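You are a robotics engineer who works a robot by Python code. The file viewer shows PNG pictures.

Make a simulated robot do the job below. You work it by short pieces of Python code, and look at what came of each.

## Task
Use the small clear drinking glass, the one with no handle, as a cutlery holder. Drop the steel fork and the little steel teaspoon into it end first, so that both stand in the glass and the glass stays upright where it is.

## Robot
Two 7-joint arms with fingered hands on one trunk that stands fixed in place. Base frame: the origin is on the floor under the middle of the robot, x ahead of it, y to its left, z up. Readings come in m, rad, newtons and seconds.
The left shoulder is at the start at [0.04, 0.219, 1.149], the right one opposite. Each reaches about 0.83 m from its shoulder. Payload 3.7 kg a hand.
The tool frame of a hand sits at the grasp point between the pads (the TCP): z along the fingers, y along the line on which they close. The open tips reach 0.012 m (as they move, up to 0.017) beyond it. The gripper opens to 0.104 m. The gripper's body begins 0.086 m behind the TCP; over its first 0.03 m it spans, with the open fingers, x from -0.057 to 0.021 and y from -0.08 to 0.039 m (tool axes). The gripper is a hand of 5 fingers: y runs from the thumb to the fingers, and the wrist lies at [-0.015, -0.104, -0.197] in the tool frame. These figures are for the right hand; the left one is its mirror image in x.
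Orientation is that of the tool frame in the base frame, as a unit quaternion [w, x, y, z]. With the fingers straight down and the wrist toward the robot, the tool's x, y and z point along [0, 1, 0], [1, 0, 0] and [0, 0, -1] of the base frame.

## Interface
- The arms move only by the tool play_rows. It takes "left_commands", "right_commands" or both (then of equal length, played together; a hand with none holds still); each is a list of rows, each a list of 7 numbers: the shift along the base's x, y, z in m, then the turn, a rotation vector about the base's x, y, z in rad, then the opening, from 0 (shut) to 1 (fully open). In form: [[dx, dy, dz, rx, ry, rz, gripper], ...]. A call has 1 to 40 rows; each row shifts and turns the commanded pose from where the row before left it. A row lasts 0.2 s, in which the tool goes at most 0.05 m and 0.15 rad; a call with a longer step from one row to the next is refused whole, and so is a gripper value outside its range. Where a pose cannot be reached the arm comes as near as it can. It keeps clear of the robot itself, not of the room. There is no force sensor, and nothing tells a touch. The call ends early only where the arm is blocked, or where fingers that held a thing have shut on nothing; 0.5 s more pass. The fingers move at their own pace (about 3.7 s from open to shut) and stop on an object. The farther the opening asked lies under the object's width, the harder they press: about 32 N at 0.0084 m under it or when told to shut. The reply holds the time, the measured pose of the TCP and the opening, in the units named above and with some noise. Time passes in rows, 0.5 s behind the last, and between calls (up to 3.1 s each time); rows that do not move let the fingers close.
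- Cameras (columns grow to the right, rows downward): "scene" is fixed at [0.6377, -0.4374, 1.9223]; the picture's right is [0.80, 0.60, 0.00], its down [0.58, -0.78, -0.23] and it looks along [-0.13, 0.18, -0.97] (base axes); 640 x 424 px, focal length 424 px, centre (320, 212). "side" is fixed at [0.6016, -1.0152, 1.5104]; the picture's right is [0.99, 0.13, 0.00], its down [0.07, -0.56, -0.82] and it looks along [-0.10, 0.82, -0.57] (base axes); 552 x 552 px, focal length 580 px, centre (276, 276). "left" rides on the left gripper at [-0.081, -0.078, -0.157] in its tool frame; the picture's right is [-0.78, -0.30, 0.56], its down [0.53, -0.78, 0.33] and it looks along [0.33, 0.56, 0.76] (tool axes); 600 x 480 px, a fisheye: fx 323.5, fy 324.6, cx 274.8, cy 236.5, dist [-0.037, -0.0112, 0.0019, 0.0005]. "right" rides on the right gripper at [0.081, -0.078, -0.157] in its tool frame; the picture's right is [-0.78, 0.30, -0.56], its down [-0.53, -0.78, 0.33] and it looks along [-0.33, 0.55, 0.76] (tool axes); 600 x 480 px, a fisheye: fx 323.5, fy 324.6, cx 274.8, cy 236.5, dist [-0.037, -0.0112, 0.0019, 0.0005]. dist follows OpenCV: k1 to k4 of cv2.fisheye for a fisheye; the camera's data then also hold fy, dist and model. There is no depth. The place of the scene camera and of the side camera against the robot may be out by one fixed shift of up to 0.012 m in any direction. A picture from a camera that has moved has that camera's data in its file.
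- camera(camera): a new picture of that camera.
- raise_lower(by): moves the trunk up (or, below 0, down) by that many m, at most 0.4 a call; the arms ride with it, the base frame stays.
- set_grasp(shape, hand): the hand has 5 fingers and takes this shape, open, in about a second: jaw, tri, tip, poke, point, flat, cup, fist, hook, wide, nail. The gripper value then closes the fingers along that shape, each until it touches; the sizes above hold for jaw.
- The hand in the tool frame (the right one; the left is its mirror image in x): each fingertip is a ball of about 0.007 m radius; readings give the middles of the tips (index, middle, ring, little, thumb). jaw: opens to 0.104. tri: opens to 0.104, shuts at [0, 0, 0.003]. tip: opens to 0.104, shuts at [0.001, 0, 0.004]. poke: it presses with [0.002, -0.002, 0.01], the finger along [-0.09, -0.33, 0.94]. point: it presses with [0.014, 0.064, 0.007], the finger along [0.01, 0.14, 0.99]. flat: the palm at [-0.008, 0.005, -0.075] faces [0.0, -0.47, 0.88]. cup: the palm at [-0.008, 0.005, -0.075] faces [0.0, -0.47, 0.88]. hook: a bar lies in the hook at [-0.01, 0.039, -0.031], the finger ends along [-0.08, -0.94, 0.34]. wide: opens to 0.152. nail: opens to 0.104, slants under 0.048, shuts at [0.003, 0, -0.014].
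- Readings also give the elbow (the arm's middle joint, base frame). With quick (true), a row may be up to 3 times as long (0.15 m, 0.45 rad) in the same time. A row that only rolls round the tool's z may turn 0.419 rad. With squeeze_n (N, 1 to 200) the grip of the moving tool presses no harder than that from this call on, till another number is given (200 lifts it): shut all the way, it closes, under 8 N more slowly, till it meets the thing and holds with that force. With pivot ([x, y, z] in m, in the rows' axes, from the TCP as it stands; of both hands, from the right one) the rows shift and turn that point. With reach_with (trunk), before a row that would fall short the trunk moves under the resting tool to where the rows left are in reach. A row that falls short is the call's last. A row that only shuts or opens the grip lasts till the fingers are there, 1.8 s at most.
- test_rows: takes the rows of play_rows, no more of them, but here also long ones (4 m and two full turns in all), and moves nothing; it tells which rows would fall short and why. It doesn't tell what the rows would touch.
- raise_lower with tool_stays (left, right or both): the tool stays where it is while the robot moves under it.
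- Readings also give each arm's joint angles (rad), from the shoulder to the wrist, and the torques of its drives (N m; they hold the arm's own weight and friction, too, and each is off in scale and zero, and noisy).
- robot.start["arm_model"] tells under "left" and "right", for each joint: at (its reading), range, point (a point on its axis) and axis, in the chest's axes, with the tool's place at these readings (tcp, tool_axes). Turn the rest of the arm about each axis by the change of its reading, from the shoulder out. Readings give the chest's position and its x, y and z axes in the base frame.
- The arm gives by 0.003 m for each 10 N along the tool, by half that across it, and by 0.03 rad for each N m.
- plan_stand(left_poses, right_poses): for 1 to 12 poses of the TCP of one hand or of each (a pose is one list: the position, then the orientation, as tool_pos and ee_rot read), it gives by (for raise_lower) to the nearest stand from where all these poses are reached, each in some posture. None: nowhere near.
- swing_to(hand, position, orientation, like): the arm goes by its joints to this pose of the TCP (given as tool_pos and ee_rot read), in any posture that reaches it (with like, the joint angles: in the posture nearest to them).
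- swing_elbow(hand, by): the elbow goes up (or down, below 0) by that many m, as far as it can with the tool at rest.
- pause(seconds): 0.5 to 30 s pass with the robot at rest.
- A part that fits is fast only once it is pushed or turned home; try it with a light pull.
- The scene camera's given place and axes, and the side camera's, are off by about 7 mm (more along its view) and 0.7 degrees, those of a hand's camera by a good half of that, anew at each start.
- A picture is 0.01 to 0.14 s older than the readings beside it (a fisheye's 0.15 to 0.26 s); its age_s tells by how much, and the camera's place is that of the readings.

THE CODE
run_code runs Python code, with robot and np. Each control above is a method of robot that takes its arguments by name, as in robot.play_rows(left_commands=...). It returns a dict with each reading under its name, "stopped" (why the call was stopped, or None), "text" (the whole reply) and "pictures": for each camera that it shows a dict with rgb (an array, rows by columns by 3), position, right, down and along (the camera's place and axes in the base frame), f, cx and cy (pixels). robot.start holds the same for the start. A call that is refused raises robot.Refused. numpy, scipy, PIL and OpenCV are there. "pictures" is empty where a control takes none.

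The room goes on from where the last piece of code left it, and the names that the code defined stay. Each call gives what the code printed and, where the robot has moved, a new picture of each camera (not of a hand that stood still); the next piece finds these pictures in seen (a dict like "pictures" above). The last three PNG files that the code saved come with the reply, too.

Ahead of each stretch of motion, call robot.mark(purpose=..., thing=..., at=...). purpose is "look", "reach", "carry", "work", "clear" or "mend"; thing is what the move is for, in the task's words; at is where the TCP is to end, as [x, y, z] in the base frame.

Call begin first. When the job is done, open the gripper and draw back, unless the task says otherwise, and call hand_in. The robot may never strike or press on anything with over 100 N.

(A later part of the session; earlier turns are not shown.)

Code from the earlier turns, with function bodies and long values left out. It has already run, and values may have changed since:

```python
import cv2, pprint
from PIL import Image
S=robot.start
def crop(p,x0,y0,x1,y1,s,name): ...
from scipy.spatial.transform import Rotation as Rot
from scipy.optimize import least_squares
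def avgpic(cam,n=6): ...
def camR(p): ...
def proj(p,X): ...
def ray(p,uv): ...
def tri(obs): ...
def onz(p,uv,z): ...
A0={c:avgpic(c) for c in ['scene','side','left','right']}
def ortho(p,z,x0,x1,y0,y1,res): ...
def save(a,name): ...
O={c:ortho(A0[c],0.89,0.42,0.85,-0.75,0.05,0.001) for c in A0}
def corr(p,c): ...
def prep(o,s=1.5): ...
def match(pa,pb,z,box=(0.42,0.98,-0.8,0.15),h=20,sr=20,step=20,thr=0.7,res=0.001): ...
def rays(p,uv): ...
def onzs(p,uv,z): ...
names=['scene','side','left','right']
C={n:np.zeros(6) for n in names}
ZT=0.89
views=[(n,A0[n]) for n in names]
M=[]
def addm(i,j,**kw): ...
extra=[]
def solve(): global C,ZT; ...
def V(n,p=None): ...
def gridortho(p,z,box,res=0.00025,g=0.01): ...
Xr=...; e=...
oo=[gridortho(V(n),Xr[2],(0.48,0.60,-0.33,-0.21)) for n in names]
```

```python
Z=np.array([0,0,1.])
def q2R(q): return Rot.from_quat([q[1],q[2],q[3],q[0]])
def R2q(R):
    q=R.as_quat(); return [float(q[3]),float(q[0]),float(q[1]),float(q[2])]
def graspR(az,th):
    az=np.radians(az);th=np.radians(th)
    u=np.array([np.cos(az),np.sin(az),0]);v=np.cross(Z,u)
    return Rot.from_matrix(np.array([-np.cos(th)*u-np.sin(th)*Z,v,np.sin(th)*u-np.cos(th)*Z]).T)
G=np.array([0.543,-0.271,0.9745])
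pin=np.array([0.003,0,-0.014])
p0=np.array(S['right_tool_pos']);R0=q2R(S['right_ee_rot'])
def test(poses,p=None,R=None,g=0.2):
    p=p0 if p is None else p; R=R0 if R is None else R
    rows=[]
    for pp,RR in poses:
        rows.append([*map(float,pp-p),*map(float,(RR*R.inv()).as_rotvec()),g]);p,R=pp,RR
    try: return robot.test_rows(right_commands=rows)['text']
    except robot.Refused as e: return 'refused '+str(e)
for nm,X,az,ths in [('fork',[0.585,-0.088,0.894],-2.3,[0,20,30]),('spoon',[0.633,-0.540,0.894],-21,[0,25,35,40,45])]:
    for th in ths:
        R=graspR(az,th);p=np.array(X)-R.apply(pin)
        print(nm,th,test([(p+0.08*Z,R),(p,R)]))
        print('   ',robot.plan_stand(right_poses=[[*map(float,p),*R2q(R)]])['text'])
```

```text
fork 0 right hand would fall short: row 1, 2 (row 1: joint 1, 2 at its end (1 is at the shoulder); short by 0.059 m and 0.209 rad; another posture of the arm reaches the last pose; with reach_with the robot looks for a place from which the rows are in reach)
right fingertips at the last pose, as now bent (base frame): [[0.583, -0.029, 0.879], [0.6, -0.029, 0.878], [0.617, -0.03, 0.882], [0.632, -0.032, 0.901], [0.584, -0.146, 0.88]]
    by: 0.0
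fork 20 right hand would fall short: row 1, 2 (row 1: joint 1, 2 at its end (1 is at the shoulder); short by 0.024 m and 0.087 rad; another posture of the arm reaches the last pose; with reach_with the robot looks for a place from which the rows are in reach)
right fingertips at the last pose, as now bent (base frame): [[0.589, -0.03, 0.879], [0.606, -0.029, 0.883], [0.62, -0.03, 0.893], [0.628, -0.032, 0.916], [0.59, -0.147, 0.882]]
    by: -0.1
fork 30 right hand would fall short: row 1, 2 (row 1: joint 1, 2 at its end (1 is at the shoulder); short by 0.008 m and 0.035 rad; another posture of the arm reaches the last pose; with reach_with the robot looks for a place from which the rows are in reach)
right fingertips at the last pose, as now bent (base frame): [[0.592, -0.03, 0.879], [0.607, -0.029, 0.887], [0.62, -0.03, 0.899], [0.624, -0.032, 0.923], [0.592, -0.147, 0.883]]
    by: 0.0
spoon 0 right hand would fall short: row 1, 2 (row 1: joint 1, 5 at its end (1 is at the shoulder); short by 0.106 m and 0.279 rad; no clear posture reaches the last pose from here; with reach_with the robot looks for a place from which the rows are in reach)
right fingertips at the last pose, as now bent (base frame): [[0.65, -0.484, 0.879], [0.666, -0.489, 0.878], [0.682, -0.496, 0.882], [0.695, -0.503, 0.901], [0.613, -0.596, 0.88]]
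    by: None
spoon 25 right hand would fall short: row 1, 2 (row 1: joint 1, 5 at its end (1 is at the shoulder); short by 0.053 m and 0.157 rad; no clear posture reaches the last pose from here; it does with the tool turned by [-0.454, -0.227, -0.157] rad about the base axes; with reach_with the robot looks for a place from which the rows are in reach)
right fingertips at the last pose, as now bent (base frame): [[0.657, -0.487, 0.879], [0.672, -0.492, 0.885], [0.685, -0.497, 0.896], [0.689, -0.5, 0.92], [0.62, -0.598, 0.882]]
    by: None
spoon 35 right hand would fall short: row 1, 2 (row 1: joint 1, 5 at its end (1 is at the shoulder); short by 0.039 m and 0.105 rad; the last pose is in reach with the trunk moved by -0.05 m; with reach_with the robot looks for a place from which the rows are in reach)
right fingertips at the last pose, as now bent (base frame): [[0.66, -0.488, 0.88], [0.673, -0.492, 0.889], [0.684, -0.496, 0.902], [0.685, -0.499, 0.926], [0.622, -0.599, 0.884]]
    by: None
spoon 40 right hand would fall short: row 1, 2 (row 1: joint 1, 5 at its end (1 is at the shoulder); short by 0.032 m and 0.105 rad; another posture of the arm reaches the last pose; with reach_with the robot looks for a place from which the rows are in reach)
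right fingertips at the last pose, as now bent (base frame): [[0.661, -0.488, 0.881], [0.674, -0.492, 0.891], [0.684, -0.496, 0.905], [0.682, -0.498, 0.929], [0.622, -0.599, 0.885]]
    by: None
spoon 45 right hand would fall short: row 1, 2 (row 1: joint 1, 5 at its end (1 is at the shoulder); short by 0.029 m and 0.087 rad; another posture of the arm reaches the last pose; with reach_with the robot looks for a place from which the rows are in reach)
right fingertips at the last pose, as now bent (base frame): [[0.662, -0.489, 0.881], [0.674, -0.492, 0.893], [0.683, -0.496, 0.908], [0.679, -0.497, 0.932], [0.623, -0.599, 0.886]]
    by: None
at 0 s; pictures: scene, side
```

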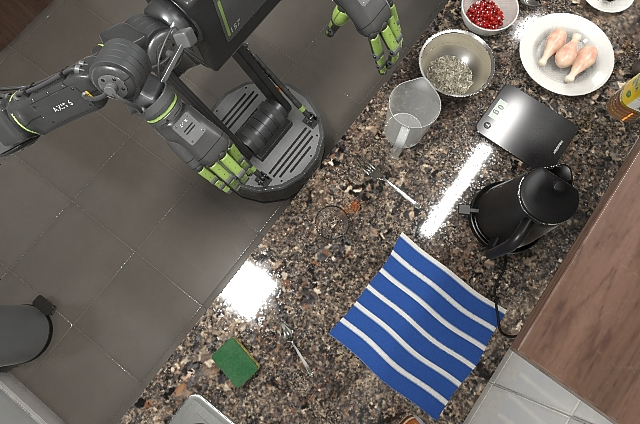

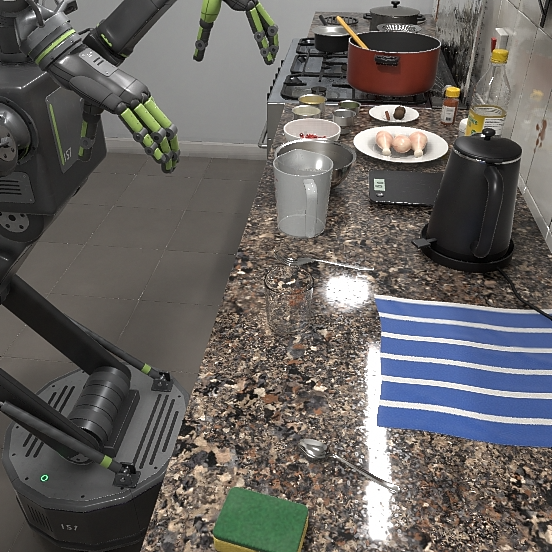

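```python
AM=S['arm_model']
def fk(q,hand='right',full=False):
    m=AM[hand];R=np.eye(3);t=np.zeros(3);pts=[];axs=[]
    for i in range(7):
        a=np.array(m['axis'][i]);a=a/np.linalg.norm(a);p=np.array(m['point'][i])
        pts.append(R@p+t);axs.append(R@a)
        Ri=cv2.Rodrigues(a*(q[i]-m['at'][i]))[0]
        t=t+R@(p-Ri@p);R=R@Ri
    T=R@np.array(m['tool_axes']).T;x=R@np.array(m['tcp'])+t
    return (x,T,np.array(pts),np.array(axs)) if full else (x,T)
LIM=np.array(AM['right']['range'])
CH=np.array(S['chest position']);CA=np.array(S['chest axes']).T
def ik(p,R,q0,dz=0,hand='right',it=100,null=0.0):
    pc=CA.T@(p-CH-dz*Z);Rc=CA.T@R.as_matrix();q=np.array(q0,float)
    mid=LIM.mean(1);half=(LIM[:,1]-LIM[:,0])/2
    for k in range(it):
        x,T,pts,axs=fk(q,hand,True)
        e=np.r_[pc-x,0.2*cv2.Rodrigues(Rc@T.T)[0].ravel()]
        if np.linalg.norm(e)<1e-5 and (null==0 or k>it*0.7):break
        J=np.vstack([np.cross(axs,x-pts).T,0.2*axs.T])
        Ji=J.T@np.linalg.inv(J@J.T+1e-4*np.eye(6))
        dq=Ji@e
        if null and k<it*0.7: dq+=(np.eye(7)-np.linalg.pinv(J)@J)@(-null*((q-mid)/half)**5/half)
        dq*=min(1,0.3/max(abs(dq).max(),1e-9))
        q=np.clip(q+dq,LIM[:,0],LIM[:,1])
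    return q,np.linalg.norm(e),CH+dz*Z+CA@pts[3]
q0=np.array(S['right_joint angles'])
np.set_printoptions(precision=3,suppress=True,linewidth=160)
rng=np.random.default_rng(0)
def allsol(p,R,dz=0,n=25,hand='right'):
    out=[]
    for k in range(n):
        q,e,el=ik(p,R,rng.uniform(LIM[:,0],LIM[:,1]) if k else q0,dz,hand,null=0.5)
        if e<1e-3 and not any(abs(q-o[0]).max()<0.5 for o in out): out.append((q,el))
    for q,el in out: print('    ',q,el)
def dropR(az,th):  # handle straight down, fingers point to azimuth az and th below horizontal
    az=np.radians(az);th=np.radians(th)
    h=np.array([np.cos(az),np.sin(az),0])
    z=np.cos(th)*h-np.sin(th)*Z;x=np.sin(th)*h+np.cos(th)*Z
    return Rot.from_matrix(np.array([x,np.cross(z,x),z]).T)
for nm,X,az,ths in [('fork',[0.585,-0.088,0.894],-2.3,[0,30]),('spoon',[0.633,-0.540,0.894],-21,[35,40,45])]:
    for th in ths:
        R=graspR(az,th);p=np.array(X)-R.apply(pin)
        print(nm,th);allsol(p,R)
for az in [50,70,90]:
    R=dropR(az,30);print('drop',az);allsol(G+0.03*Z,R);print();allsol(G+0.13*Z,R)
```

```text
fork 0
     [ 1.719 -0.401  2.254  0.928 -1.477 -1.447 -2.066] [ 0.337 -0.109  1.18 ]
     [ 1.262  0.362 -1.139  0.929 -1.426  1.322  2.048] [ 0.332 -0.314  1.064]
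     [ 1.097  0.236 -0.662  0.928  1.297 -1.54  -1.109] [ 0.325 -0.281  1.021]
     [ 1.738 -0.387  2.31   0.929  1.617  1.422  1.074] [ 0.338 -0.113  1.185]
fork 30
     [ 0.978  0.539 -0.924  1.503 -1.927  1.023  2.133] [ 0.28  -0.368  1.002]
     [ 1.291  0.648 -1.426  1.502  1.462 -0.728 -0.918] [ 0.296 -0.395  1.078]
spoon 35
spoon 40
     [ 1.124  0.797 -0.524  0.422  1.646 -1.141 -2.185] [ 0.254 -0.439  1.065]
     [ 1.263  0.876 -1.229  0.425 -0.87   1.018  0.902] [ 0.25  -0.451  1.089]
     [ 1.554  0.82  -2.465  0.422 -2.859 -0.956 -2.489] [ 0.266 -0.442  1.129]
     [ 1.129  0.804 -0.566  0.425 -1.457  1.132  0.958] [ 0.253 -0.44   1.066]
     [ 1.088  0.694  0.029  0.422  1.128 -1.255 -2.207] [ 0.265 -0.422  1.053]
spoon 45
     [ 0.962  0.796 -0.261  0.6    1.506 -1.116 -2.175] [ 0.237 -0.442  1.035]
     [ 1.255  0.971 -1.381  0.601 -0.677  0.863  0.835] [ 0.227 -0.47   1.091]
     [ 1.05   0.903 -0.743  0.601 -1.213  0.985  0.946] [ 0.227 -0.46   1.058]
     [1.496 0.437 2.054 0.601 2.243 1.303 0.349] [ 0.319 -0.369  1.118]
drop 50
     [-0.956  1.891  0.642  2.111  0.158 -0.571  2.882] [ 0.141 -0.516  1.2  ]
     [ 0.284  0.521  0.123  2.111  0.603 -1.212  1.297] [ 0.136 -0.379  0.891]
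     [ 0.327  1.026 -0.248  2.111 -2.53   0.893 -1.331] [ 0.113 -0.488  0.995]
     [ 0.943  1.337 -1.076  2.111  0.459 -0.682  2.304] [ 0.119 -0.523  1.103]
     [ 2.199 -0.216  2.517  2.111 -0.588 -1.253 -1.212] [ 0.303 -0.162  1.319]
     [ 0.746  1.303 -0.847  2.11  -2.646  0.71  -0.926] [ 0.117 -0.521  1.085]
     [-0.647  2.327  0.063  2.11   2.788  0.623  0.637] [ 0.188 -0.449  1.311]

     [-0.61   1.889  0.617  2.121  0.733 -0.597  2.448] [ 0.117 -0.516  1.23 ]
     [-0.314  2.427 -0.013  2.121 -0.147 -0.383 -2.544] [ 0.133 -0.427  1.37 ]
     [ 1.506  1.365 -1.35   2.12  -2.303  0.807 -1.015] [ 0.125 -0.525  1.147]
     [-0.564  1.912  0.554  2.12  -2.428  0.577 -0.654] [ 0.117 -0.514  1.238]
     [ 0.68   1.102 -0.325  2.12  -2.304  1.097 -1.331] [ 0.149 -0.499  1.045]
     [ 2.519 -0.223  2.509  2.12   2.296  1.049  2.085] [ 0.235 -0.16   1.392]
     [ 0.608  0.948 -0.158  2.121  0.806 -1.223  1.683] [ 0.164 -0.475  1.006]
     [ 1.365  1.355 -1.192  2.121  0.844 -0.832  2.096] [ 0.126 -0.525  1.138]
     [-0.319  2.521 -0.071  2.12   2.806  0.407  0.853] [ 0.14  -0.404  1.387]
drop 70
     [-0.73   2.051  0.264  1.874  1.63   0.177  1.389] [ 0.156 -0.498  1.248]
     [ 1.71   1.362 -1.925  1.875 -1.638  0.195 -1.873] [ 0.125 -0.525  1.153]
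     [-0.897  1.899  0.553  1.874  1.104 -0.001  1.798] [ 0.139 -0.516  1.205]
     [-0.9    1.898  0.556  1.874 -1.783  0.002 -1.601] [ 0.139 -0.516  1.205]
     [ 0.632  1.275 -0.653  1.875 -1.735  0.482 -1.973] [ 0.115 -0.519  1.074]
     [ 1.338  1.372 -1.497  1.874  1.478 -0.277  1.239] [ 0.121 -0.526  1.131]
     [ 2.14  -0.047  2.446  1.874  2.167  1.409  1.927] [ 0.316 -0.217  1.307]
     [ 2.082 -0.111  2.37   1.875 -0.92  -1.485 -1.161] [ 0.324 -0.197  1.291]
     [ 1.175  1.367 -1.312  1.875 -1.677  0.312 -1.913] [ 0.119 -0.526  1.121]
     [ 0.341  0.717  0.089  1.874  1.163 -1.082  0.923] [ 0.139 -0.429  0.931]

     [-0.579  1.902  0.518  1.883  1.955 -0.25   1.08 ] [ 0.116 -0.516  1.233]
     [ 0.698  1.137 -0.314  1.883  1.395 -0.908  1.203] [ 0.144 -0.504  1.054]
     [-0.375  2.242  0.048  1.884  1.045  0.2    2.219] [ 0.131 -0.467  1.325]
     [ 2.374 -0.112  2.37   1.883  1.995  1.357  2.139] [ 0.271 -0.197  1.367]
     [-0.718  1.843  0.709  1.884 -1.321  0.323 -1.975] [ 0.116 -0.521  1.212]
     [ 1.434  1.372 -1.279  1.884 -1.554  0.57  -1.898] [ 0.122 -0.526  1.143]
     [-0.374  2.253  0.037  1.883 -2.06  -0.211 -0.953] [ 0.132 -0.465  1.328]
drop 90
     [ 1.871  1.214 -2.16   1.553 -0.183  0.538  2.902] [ 0.164 -0.51   1.175]
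     [ 0.541  0.811 -0.084  1.552  1.635 -1.173  0.463] [ 0.171 -0.448  0.97 ]
     [2.026 0.048 2.387 1.553 1.909 1.596 1.987] [ 0.331 -0.248  1.274]
     [-0.857  2.225  0.22   1.553  0.742  0.649  2.239] [ 0.202 -0.468  1.263]
     [ 0.595  0.98  -0.318  1.553 -1.314  0.988 -2.712] [ 0.158 -0.479  1.009]
     [-0.839  2.291  0.132  1.552 -2.269 -0.702 -0.983] [ 0.211 -0.456  1.275]

     [-0.972  1.932  0.917  1.561  2.755 -0.647  0.108] [ 0.152 -0.51   1.21 ]
     [ 0.824  0.961 -0.273  1.561  1.746 -1.187  0.638] [ 0.19  -0.476  1.036]
     [ 0.909  1.075 -0.48   1.562 -1.256  1.058 -2.539] [ 0.177 -0.494  1.065]
     [-0.582  2.28   0.136  1.562  0.576  0.689  2.555] [ 0.172 -0.458  1.312]
     [-0.573  2.346  0.057  1.561 -2.432 -0.733 -0.675] [ 0.178 -0.445  1.325]
     [ 2.214 -0.015  2.288  1.562 -1.314 -1.639 -0.968] [ 0.302 -0.229  1.328]
at 0 s; pictures: none, as the robot has not moved
```

```python
print('jug handle top',tri([(V('scene'),(397,152)),(V('side'),(311,187)),(V('right'),(89,70)),(V('left'),(335,247))]))
print('jug rim centre',tri([(V('scene'),(414,103)),(V('side'),(303,163)),(V('right'),(45,52)),(V('left'),(288,290))]))
print('kettle switch',tri([(V('scene'),(464,209)),(V('side'),(421,243))]))
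print('counter edge',onz(V('side'),(140,550),ZT),onz(V('side'),(246,225),ZT))
TH=30
Rf=graspR(-2.3,TH); pre=np.array([0.565,-0.135,1.02])
qpre,e,el=ik(pre,Rf,[1.0,0.6,-0.8,1.5,1.2,-1.0,-0.9]);print(qpre,e,el)
def show_swing(qa,qb,dz=0):
    for s in np.linspace(0,1,11):
        x,T,pts,_=fk(qa+(qb-qa)*s,full=True);o=CH+dz*Z
        print(round(s,1),o+x,'wrist',o+pts[5],'cam',o+x+T@[0.081,-0.078,-0.157],'el',o+pts[3],'z',T[:,2])
show_swing(q0,qpre)
print(robot.test_rows(right_commands=[[0,0,-0.01,0,0,0,1]]).keys())
print(test([(pre,Rf),(np.array([0.595,-0.088,0.885]),Rf)]))
```

```text
jug handle top (array([ 0.562, -0.042,  1.017]), [array([ 1.6, -8.6]), array([0.5, 3.9]), array([3.8, 1.9]), array([ 2.4, -5. ])])
jug rim centre (array([0.536, 0.052, 1.027]), [array([-0.7,  1.3]), array([-1. ,  1.2]), array([-1.4, -1.7]), array([-1.2, -1.4])])
kettle switch (array([ 0.774, -0.046,  0.922]), [array([0.1, 0.1]), array([-0.2, -0. ])])
counter edge [ 0.419 -0.681  0.885] [0.421 0.045 0.885]
[ 1.153  0.67  -0.783  1.677  1.373 -1.296 -0.903] 1.342006915956052e-06 [ 0.281 -0.405  1.057]
0.0 [ 0.332 -0.331  1.201] wrist [ 0.228 -0.346  1.398] cam [ 0.254 -0.25   1.357] el [ 0.029 -0.515  1.263] z [ 0.001 -0.002 -1.   ]
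0.1 [ 0.348 -0.356  1.185] wrist [ 0.24  -0.387  1.379] cam [ 0.259 -0.287  1.342] el [ 0.033 -0.527  1.225] z [ 0.027  0.035 -0.999]
0.2 [ 0.367 -0.373  1.164] wrist [ 0.257 -0.418  1.353] cam [ 0.268 -0.317  1.32 ] el [ 0.044 -0.534  1.187] z [ 0.051  0.063 -0.997]
0.3 [ 0.389 -0.379  1.138] wrist [ 0.279 -0.439  1.323] cam [ 0.28  -0.337  1.291] el [ 0.062 -0.536  1.151] z [ 0.074  0.08  -0.994]
0.4 [ 0.415 -0.375  1.111] wrist [ 0.307 -0.447  1.293] cam [ 0.296 -0.345  1.26 ] el [ 0.086 -0.532  1.119] z [ 0.1    0.086 -0.991]
0.5 [ 0.444 -0.358  1.085] wrist [ 0.339 -0.442  1.264] cam [ 0.314 -0.343  1.228] el [ 0.115 -0.523  1.092] z [ 0.132  0.08  -0.988]
0.6 [ 0.473 -0.33   1.062] wrist [ 0.372 -0.423  1.239] cam [ 0.335 -0.331  1.198] el [ 0.147 -0.508  1.072] z [ 0.174  0.064 -0.983]
0.7 [ 0.501 -0.291  1.044] wrist [ 0.405 -0.391  1.22 ] cam [ 0.356 -0.309  1.17 ] el [ 0.181 -0.489  1.058] z [ 0.231  0.041 -0.972]
0.8 [ 0.527 -0.245  1.031] wrist [ 0.435 -0.348  1.207] cam [ 0.377 -0.28   1.147] el [ 0.216 -0.465  1.051] z [ 0.304  0.014 -0.953]
0.9 [ 0.549 -0.192  1.023] wrist [ 0.459 -0.295  1.201] cam [ 0.396 -0.245  1.129] el [ 0.25  -0.437  1.051] z [ 0.395 -0.009 -0.919]
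1.0 [ 0.565 -0.135  1.021] wrist [ 0.475 -0.236  1.199] cam [ 0.413 -0.207  1.116] el [ 0.281 -0.405  1.058] z [ 0.5   -0.022 -0.866]
dict_keys(['stopped', 'text', 'every row is in reach', 'right fingertips at the last pose, as now bent (base frame)', 'pictures'])
right hand would fall short: row 2 (row 2: joint 1, 2 at its end (1 is at the shoulder); short by 0.054 m and 0.0 rad; another posture of the arm reaches the last pose; with reach_with the robot looks for a place from which the rows are in reach)
right fingertips at the last pose, as now bent (base frame): [[0.593, -0.029, 0.881], [0.608, -0.029, 0.889], [0.621, -0.029, 0.901], [0.624, -0.032, 0.925], [0.592, -0.146, 0.885]]
at 0 s; pictures: scene, side
```

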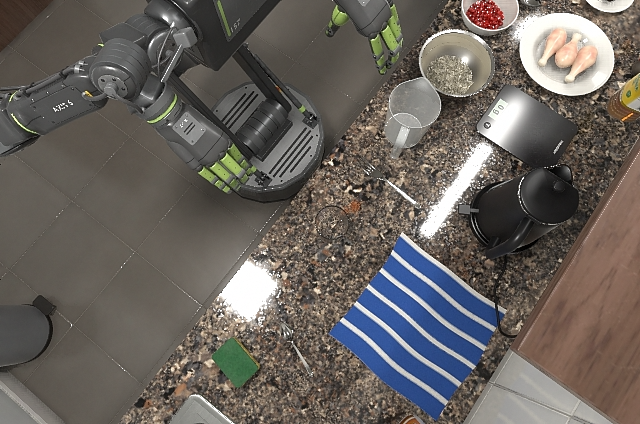

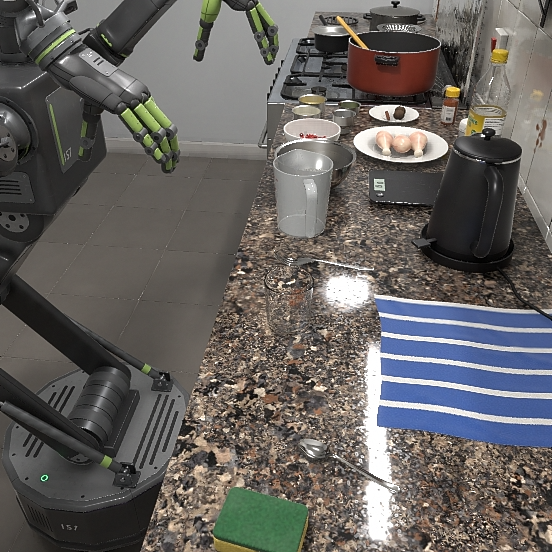

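```python
pre=np.array([0.565,-0.15,1.05])
qpre,e,el=ik(pre,Rf,qpre);print(qpre,e,el)
poses=[]
for s in np.linspace(0,1,17)[1:]:
    x,T=fk(q0+(qpre-q0)*s);poses.append((CH+CA@x,Rot.from_matrix(CA@T)))
print(test(poses+[(np.array([0.595,-0.088,0.93]),Rf),(np.array([0.595,-0.088,0.885]),Rf)]))
```

```text
[ 1.21   0.685 -0.756  1.652  1.424 -1.354 -0.917] 9.048654854317584e-06 [ 0.283 -0.409  1.072]
every row is in reach
right fingertips at the last pose, as now bent (base frame): [[0.592, -0.029, 0.881], [0.608, -0.029, 0.889], [0.62, -0.029, 0.901], [0.624, -0.032, 0.925], [0.592, -0.146, 0.885]]
at 0 s; pictures: scene, side
```

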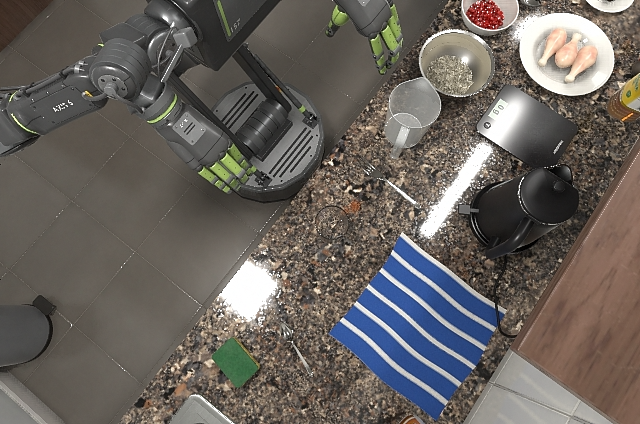

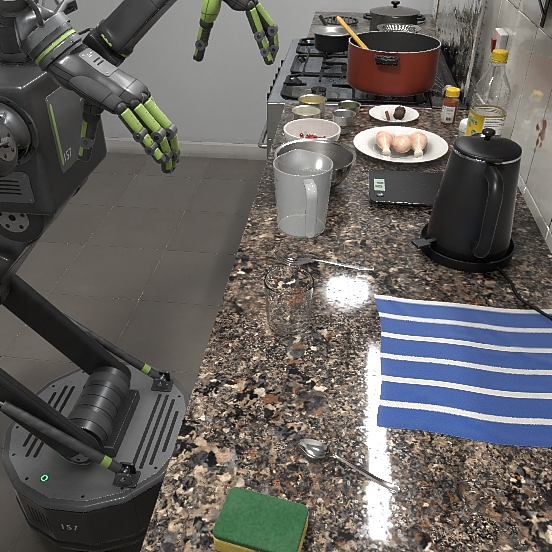

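```python
from scipy.interpolate import CubicSpline
from scipy.spatial.transform import Slerp
cur={'p':p0.copy(),'R':R0}
def mkrows(poses,g):
    p,R=cur['p'],cur['R'];rows=[]
    gs=g if hasattr(g,'__len__') else [g]*len(poses)
    for (pp,RR),gg in zip(poses,gs):
        rows.append([*map(float,pp-p),*map(float,(RR*R.inv()).as_rotvec()),float(gg)]);p,R=pp,RR
    return rows
def play(poses,g,**kw):
    global last
    rows=mkrows(poses,g)
    last=robot.play_rows(right_commands=rows,**kw)
    cur['p'],cur['R']=np.array(poses[-1][0]),poses[-1][1]
    print('stopped',last['stopped'],'cmd',cur['p'],'rot err',np.degrees((q2R(last['right_ee_rot'])*cur['R'].inv()).as_rotvec()))
    print('\n'.join(l for l in last['text'].split('\n') if not l.startswith('left')))
    return last
def retime(poses,vs=0.035,ws=0.12,nmin=3):
    ps=np.array([cur['p']]+[p for p,R in poses]);Rs=Rot.concatenate([cur['R']]+[R for p,R in poses])
    d=np.maximum(np.linalg.norm(np.diff(ps,axis=0),axis=1)/vs,(Rs[1:]*Rs[:-1].inv()).magnitude()/ws)
    s=np.r_[0,np.cumsum(np.maximum(d,1e-4))];n=max(nmin,int(np.ceil(s[-1]+2)))
    w=np.minimum(1,np.minimum(np.arange(1,n+1),np.arange(n,0,-1))/3);t=np.minimum(np.cumsum(w)/w.sum()*s[-1],s[-1])
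    from scipy.interpolate import PchipInterpolator
    f=PchipInterpolator(s,ps);sl=Slerp(s,Rs)
    return [(f(a),sl(a)) for a in t]
way=[(p+Z*0.0,R) for p,R in poses]+[(np.array([0.582,-0.113,1.015]),Rf),(np.array([0.591,-0.093,0.955]),Rf)]
path=retime(way)
t=robot.test_rows(right_commands=mkrows(path+[(np.array([0.595,-0.088,0.885]),Rf)],0.22));print(len(path),t['text'])
if 'every row is in reach' in t['text']:
    robot.mark(purpose='reach',thing='steel fork',at=[0.594,-0.088,0.885])
    r=robot.set_grasp(shape='nail',hand='right');print(r['right_fingertips'])
    play(path,0.22)
```

```text
20 every row is in reach
right fingertips at the last pose, as now bent (base frame): [[0.593, -0.029, 0.881], [0.608, -0.029, 0.889], [0.621, -0.029, 0.901], [0.624, -0.032, 0.925], [0.593, -0.146, 0.885]]
[[0.0006, 0.0579, 0.0028], [-0.009, -0.0034, -0.0421], [-0.0252, -0.0086, -0.0491], [-0.0369, -0.0079, -0.0564], [0.0002, -0.0591, 0.0016]]
stopped None cmd [ 0.591 -0.093  0.955] rot err [ 0.12  -0.02   0.079]
time: 5.9
right_tool_pos: [0.5857, -0.0916, 0.9638]
right_ee_rot: [0.259, 0.019, 0.966, -0.004]
right_width: 0.023
right_shape: nail
right_fingertips: [[0.002, 0.0177, -0.0142], [-0.0094, -0.0038, -0.0468], [-0.0245, -0.0077, -0.0551], [-0.0363, -0.0082, -0.0624], [0.0024, -0.0191, -0.0148]]
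right_joint angles: [-1.15, 2.562, 0.916, 1.593, 2.18, -0.379, -1.073]
right_joint torques: [14.54, 1.69, 6.97, -1.8, 0.14, 0.6, 0.08]
right_elbow: [0.2944, -0.3792, 1.2516]
right hand out of reach, approached as far as the arm can: row 20 (row 20: joint 1, 2 at its end (1 is at the shoulder); short by 0.007 m and 0.0 rad)
right joints allow a turn about the tool's z of: [0.0, 0.0]
trunk travel left (down, up): [-0.386, 0.085]
chest position: [0.0026, -0.002, 1.1481]
chest axes: [[1.0, 0.0, -0.0025], [0.0, 1.0, 0.0011], [0.0025, -0.0011, 1.0]]
at 6 s; pictures: scene, right, side
```

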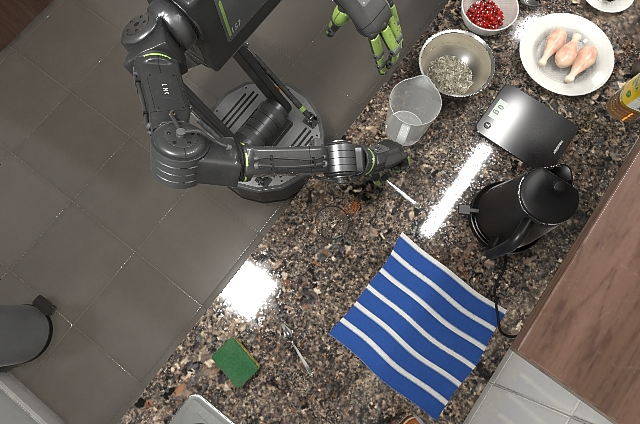

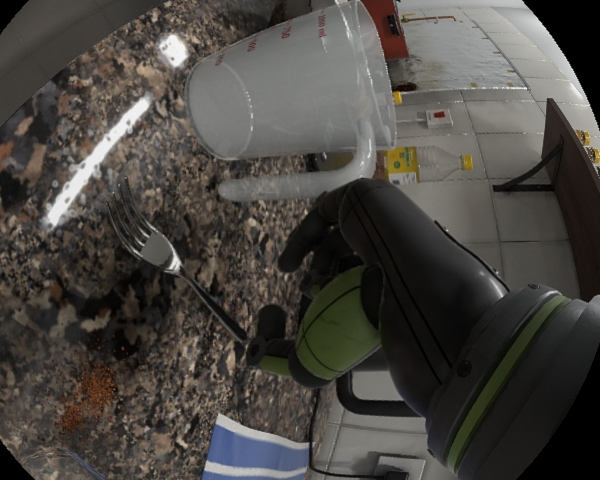

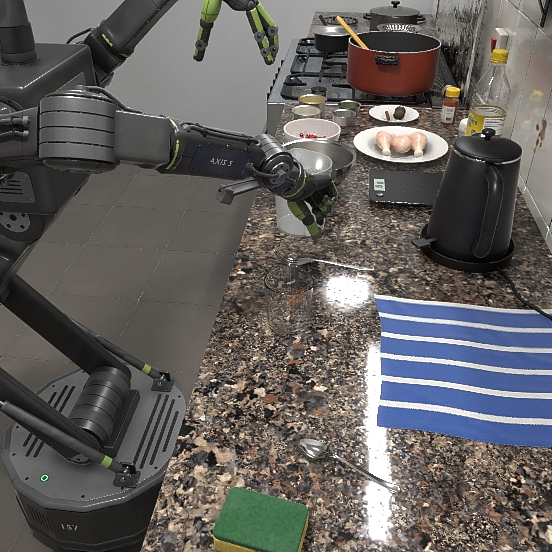

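```python
A1={c:avgpic(c) for c in names}
def pair(pa,pb,box,s,name):
    x0,y0,x1,y1=box
    a=pa['rgb'][y0:y1,x0:x1];b=pb['rgb'][y0:y1,x0:x1]
    save(cv2.resize(np.hstack([a,b,128+(b-a)*1.5]).astype(np.float32),None,fx=s,fy=s,interpolation=cv2.INTER_CUBIC),name)
pair(A0['scene'],A1['scene'],(365,20,500,200),4,'a.png')
pair(A0['left'],A1['left'],(235,200,405,350),3.5,'b.png')
pair(A0['side'],A1['side'],(255,125,365,275),5,'c.png')
```

```text
at 6 s; pictures: a.png, b.png, c.png
```

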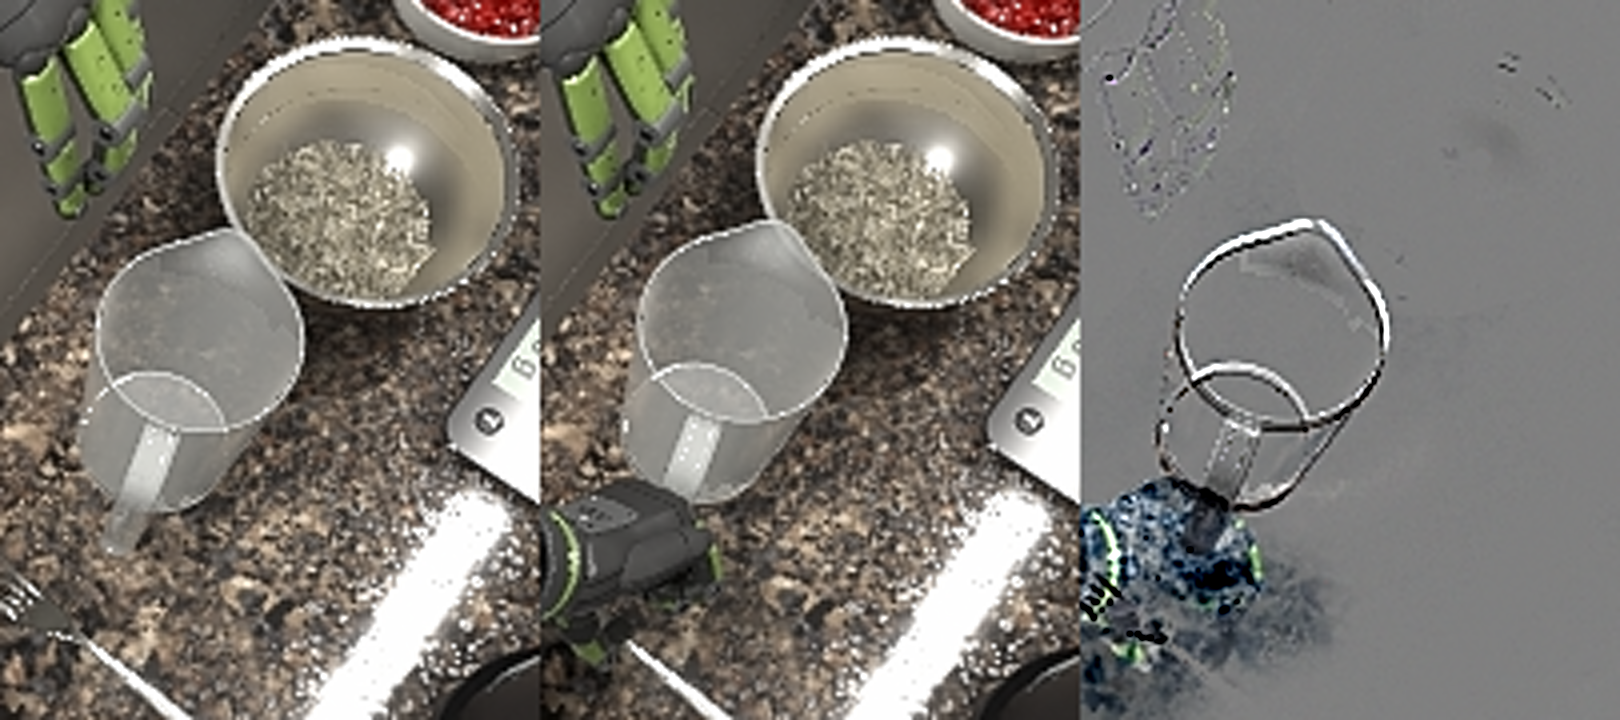

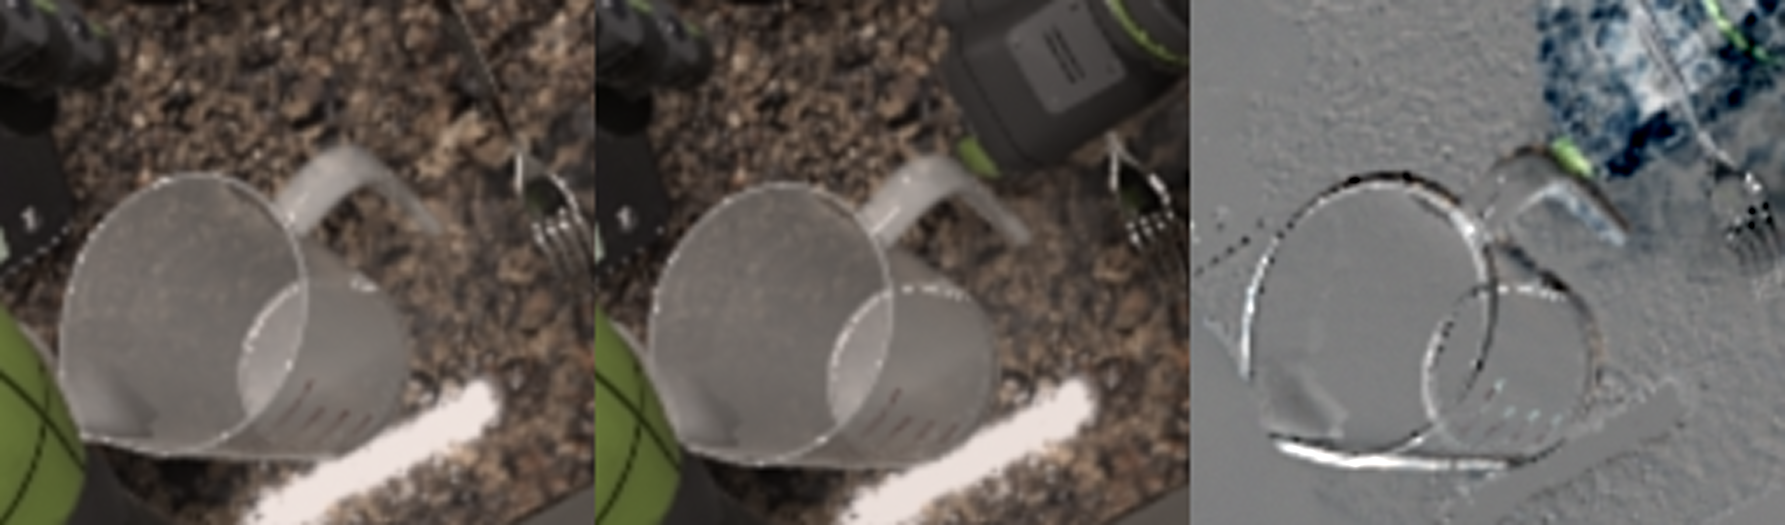

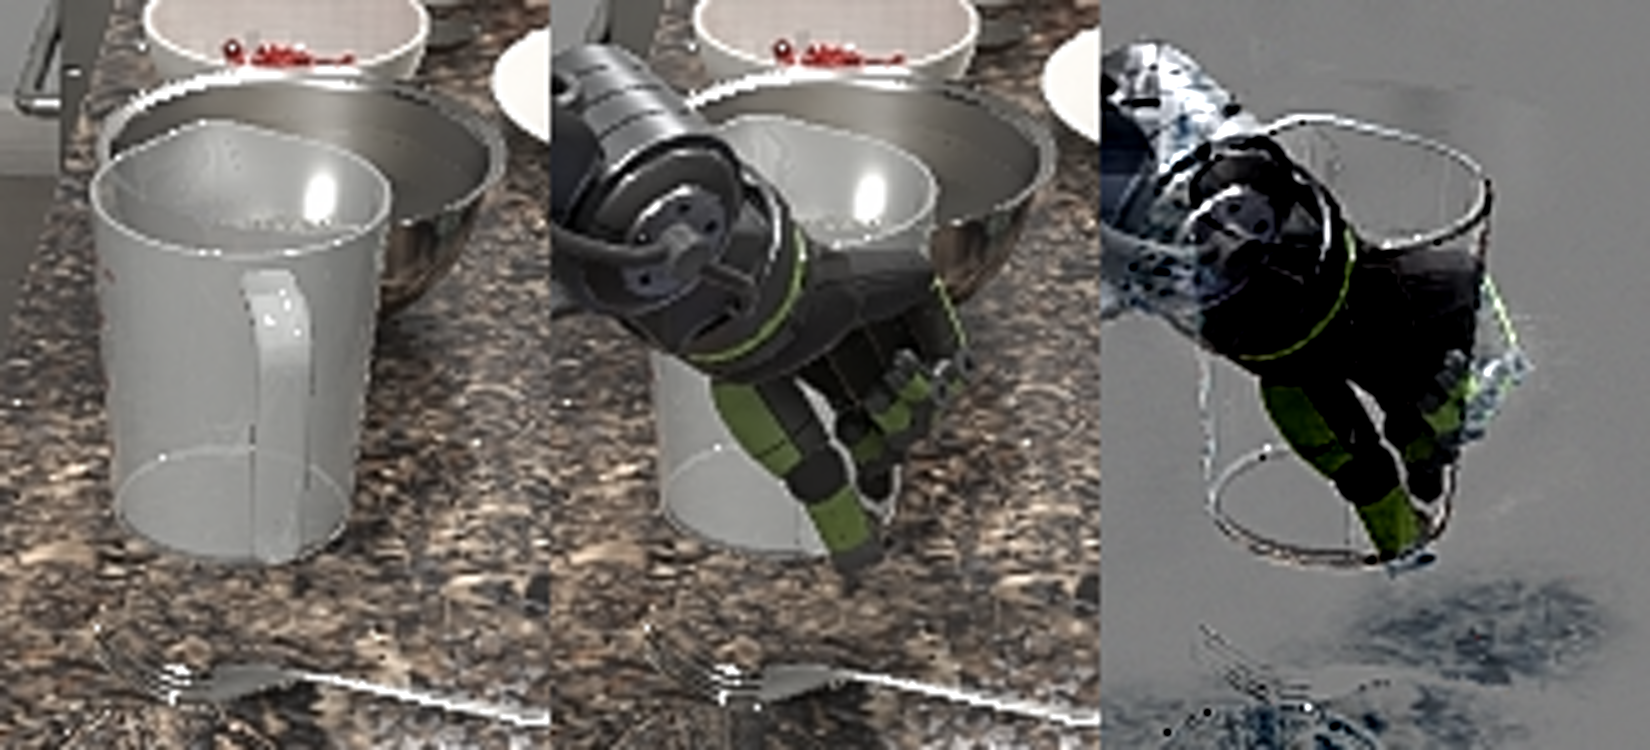

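```python
views.append(('right',A1['right']));k=len(views)-1
for j in [0,1,2,3]: addm(j,k,box=(0.41,0.8,-0.3,0.1),thr=0.65,step=15)
solve()
L1=V('left',A1['left']);R1=V('right',A1['right']);SC1=V('scene',A1['scene']);SI1=V('side',A1['side'])
print('handle low tip',tri([(L1,(357.9,268.6)),(R1,(219,189))]))
print('handle low tip start',tri([(V('left'),(360.5,266)),(V('right'),(80.5,115.5)),(V('side'),(310.6,237))]))
crop(R1,90,100,420,400,3.5,'a.png')
crop(L1,290,130,450,290,7,'b.png')
crop(SC1,340,100,440,200,10,'c.png')
```

```text
0 4 186
1 4 133
2 4 217
3 4 236
scene [2.2 5.3 8.2] [ 0.22 -0.52 -0.03] [2.5 1.9 1.8]
side [6.4 2.5 5.5] [-0.27  0.28  0.14] [2.  1.3 1.6]
left [ 1.   2.4 -2.3] [-0.01  0.07 -0.1 ] [0.6 0.6 1.7]
right [-1.5  0.2 -4.1] [ 0.12  0.46 -0.02] [1.2 0.3 1.4]
z 0.886623120186887 0.0017047081586575696 cost 93.17611422048034
0 1 [0.03 0.  ] [0.08 0.1 ]
0 2 [-0.   -0.01] [0.1  0.13]
0 3 [-0.01 -0.03] [0.11 0.14]
1 2 [ 0.   -0.02] [0.11 0.15]
1 3 [0.   0.02] [0.13 0.17]
2 3 [0.   0.01] [0.08 0.12]
0 4 [-0.02  0.07] [0.09 0.16]
1 4 [-0.01 -0.05] [0.16 0.14]
2 4 [0.02 0.08] [0.13 0.23]
3 4 [-0.03  0.04] [0.08 0.19]
handle low tip (array([ 0.55 , -0.032,  0.918]), [array([-0. , -0.5]), array([-0.6, -1.1])])
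handle low tip start (array([ 0.556, -0.036,  0.913]), [array([-1.4, -1.4]), array([-0.1, -0.3]), array([-1.7,  1. ])])
at 6 s; pictures: a.png, b.png, c.png
```

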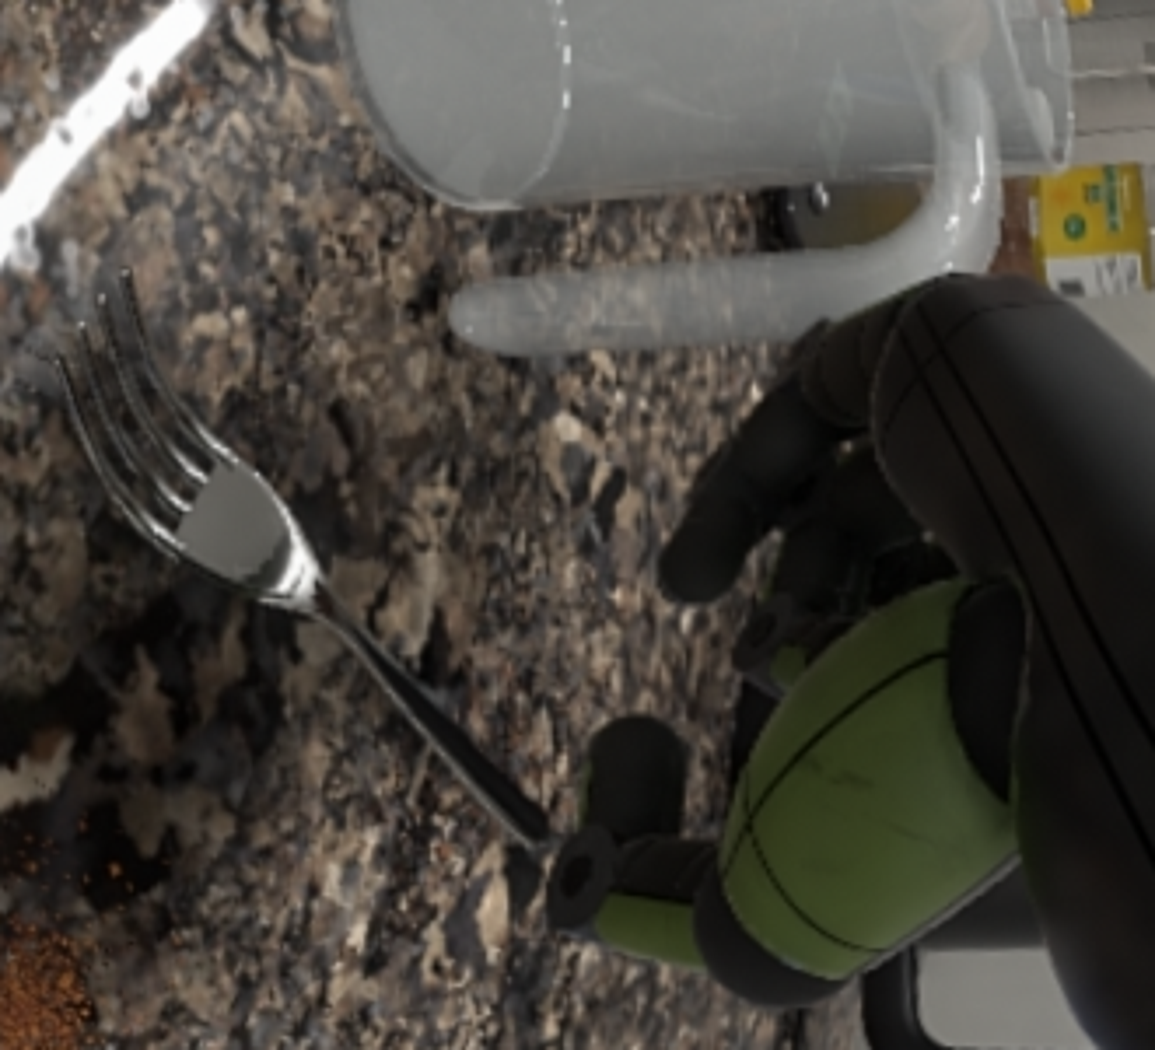

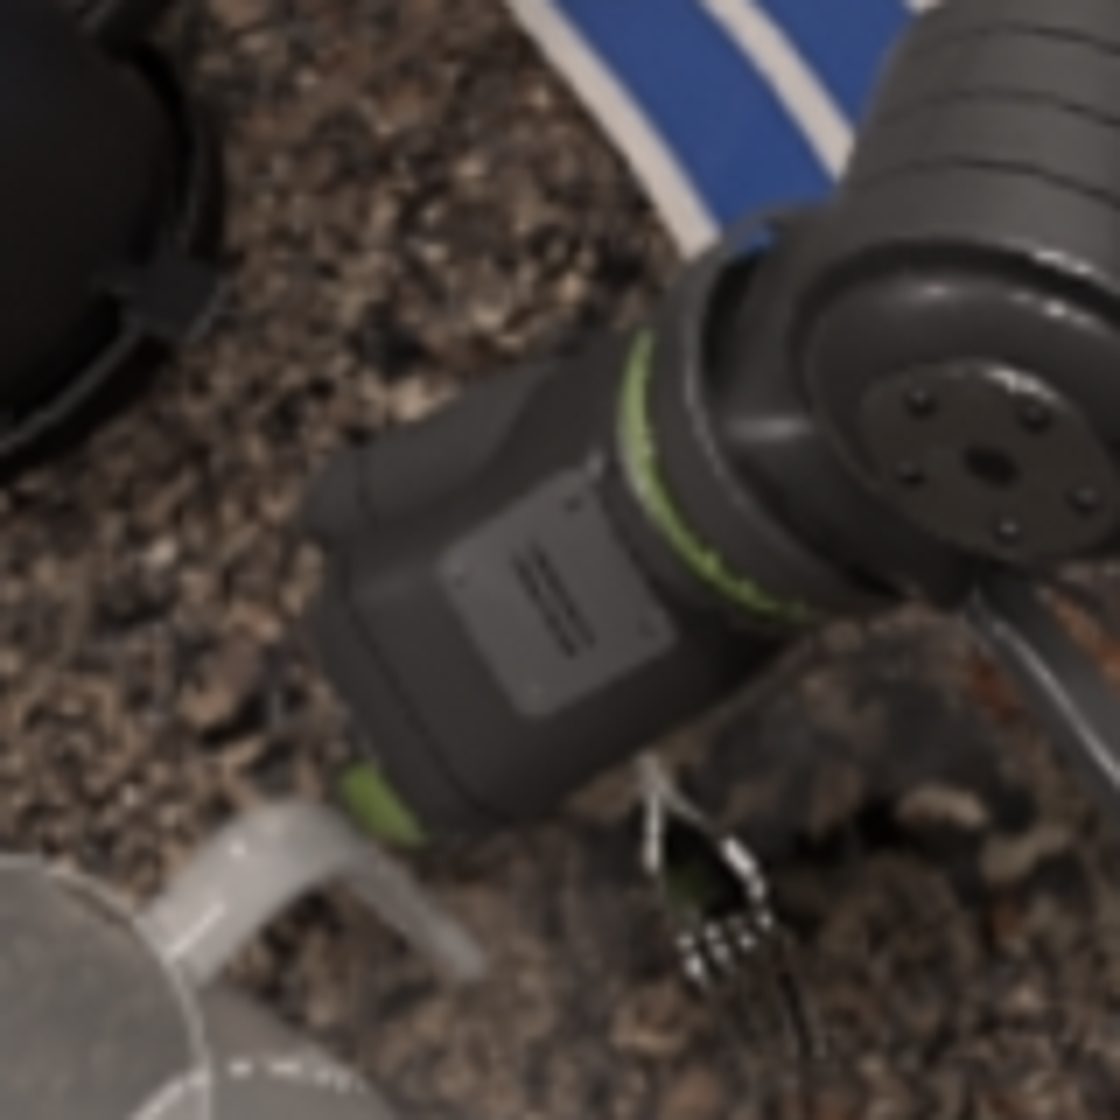

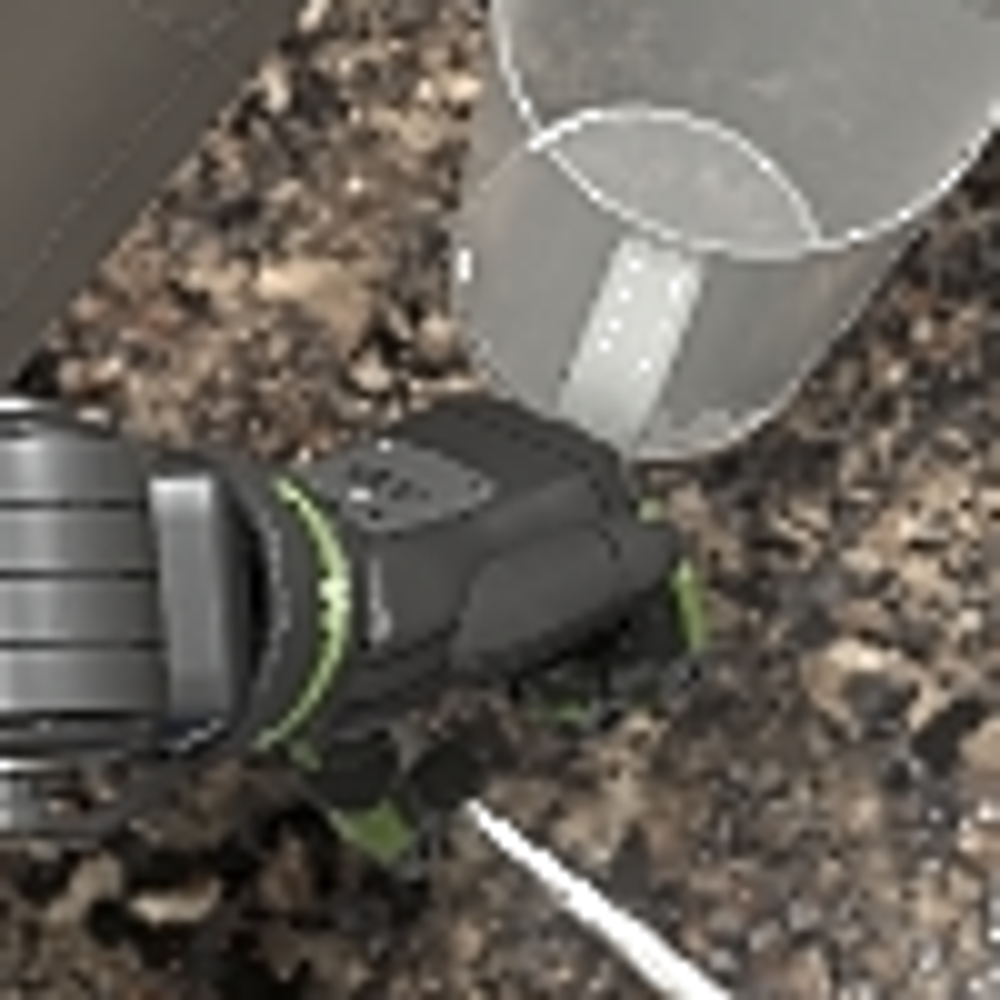

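```python
def toolpose(p):
    # tool pose from the (averaged) hand camera pose
    R=camR(p)@RC.T; return p['position']-R@np.array([0.081,-0.078,-0.157]),R
RC=R0.as_matrix().T@camR(A0['right'])
pt=np.array(last['right_tool_pos']);Rt=q2R(last['right_ee_rot'])
print(toolpose(A1['right']),pt,Rt.as_matrix())
def ann(p,box,s,pts,name=None,gamma=0.6):
    x0,y0,x1,y1=box
    a=255*(np.clip(p['rgb'][y0:y1,x0:x1],0,255)/255)**gamma
    a=np.clip(cv2.resize(a.astype(np.float32),None,fx=s,fy=s,interpolation=cv2.INTER_CUBIC),0,255).astype(np.uint8).copy()
    if len(pts):
        for u,v in proj(p,pts):
            cv2.circle(a,(int(round((u+.5-x0)*s)),int(round((v+.5-y0)*s))),3,(255,0,0),-1)
    if name: save(a,name)
    return a
tips=pt+Rt.apply(last['right_fingertips'])
ann(R1,(230,170,400,400),5,tips,'a.png')
ann(SI1,(275,165,350,250),12,tips,'b.png')
ann(SC1,(355,130,420,195),14,tips,'c.png')
```

```text
(array([ 0.586, -0.092,  0.964]), array([[-0.865,  0.037,  0.5  ],
       [ 0.034,  0.999, -0.016],
       [-0.5  ,  0.003, -0.866]])) [ 0.586 -0.092  0.964] [[-0.865  0.039  0.5  ]
 [ 0.035  0.999 -0.018]
 [-0.5    0.002 -0.866]]
at 6 s; pictures: a.png, b.png, c.png
```

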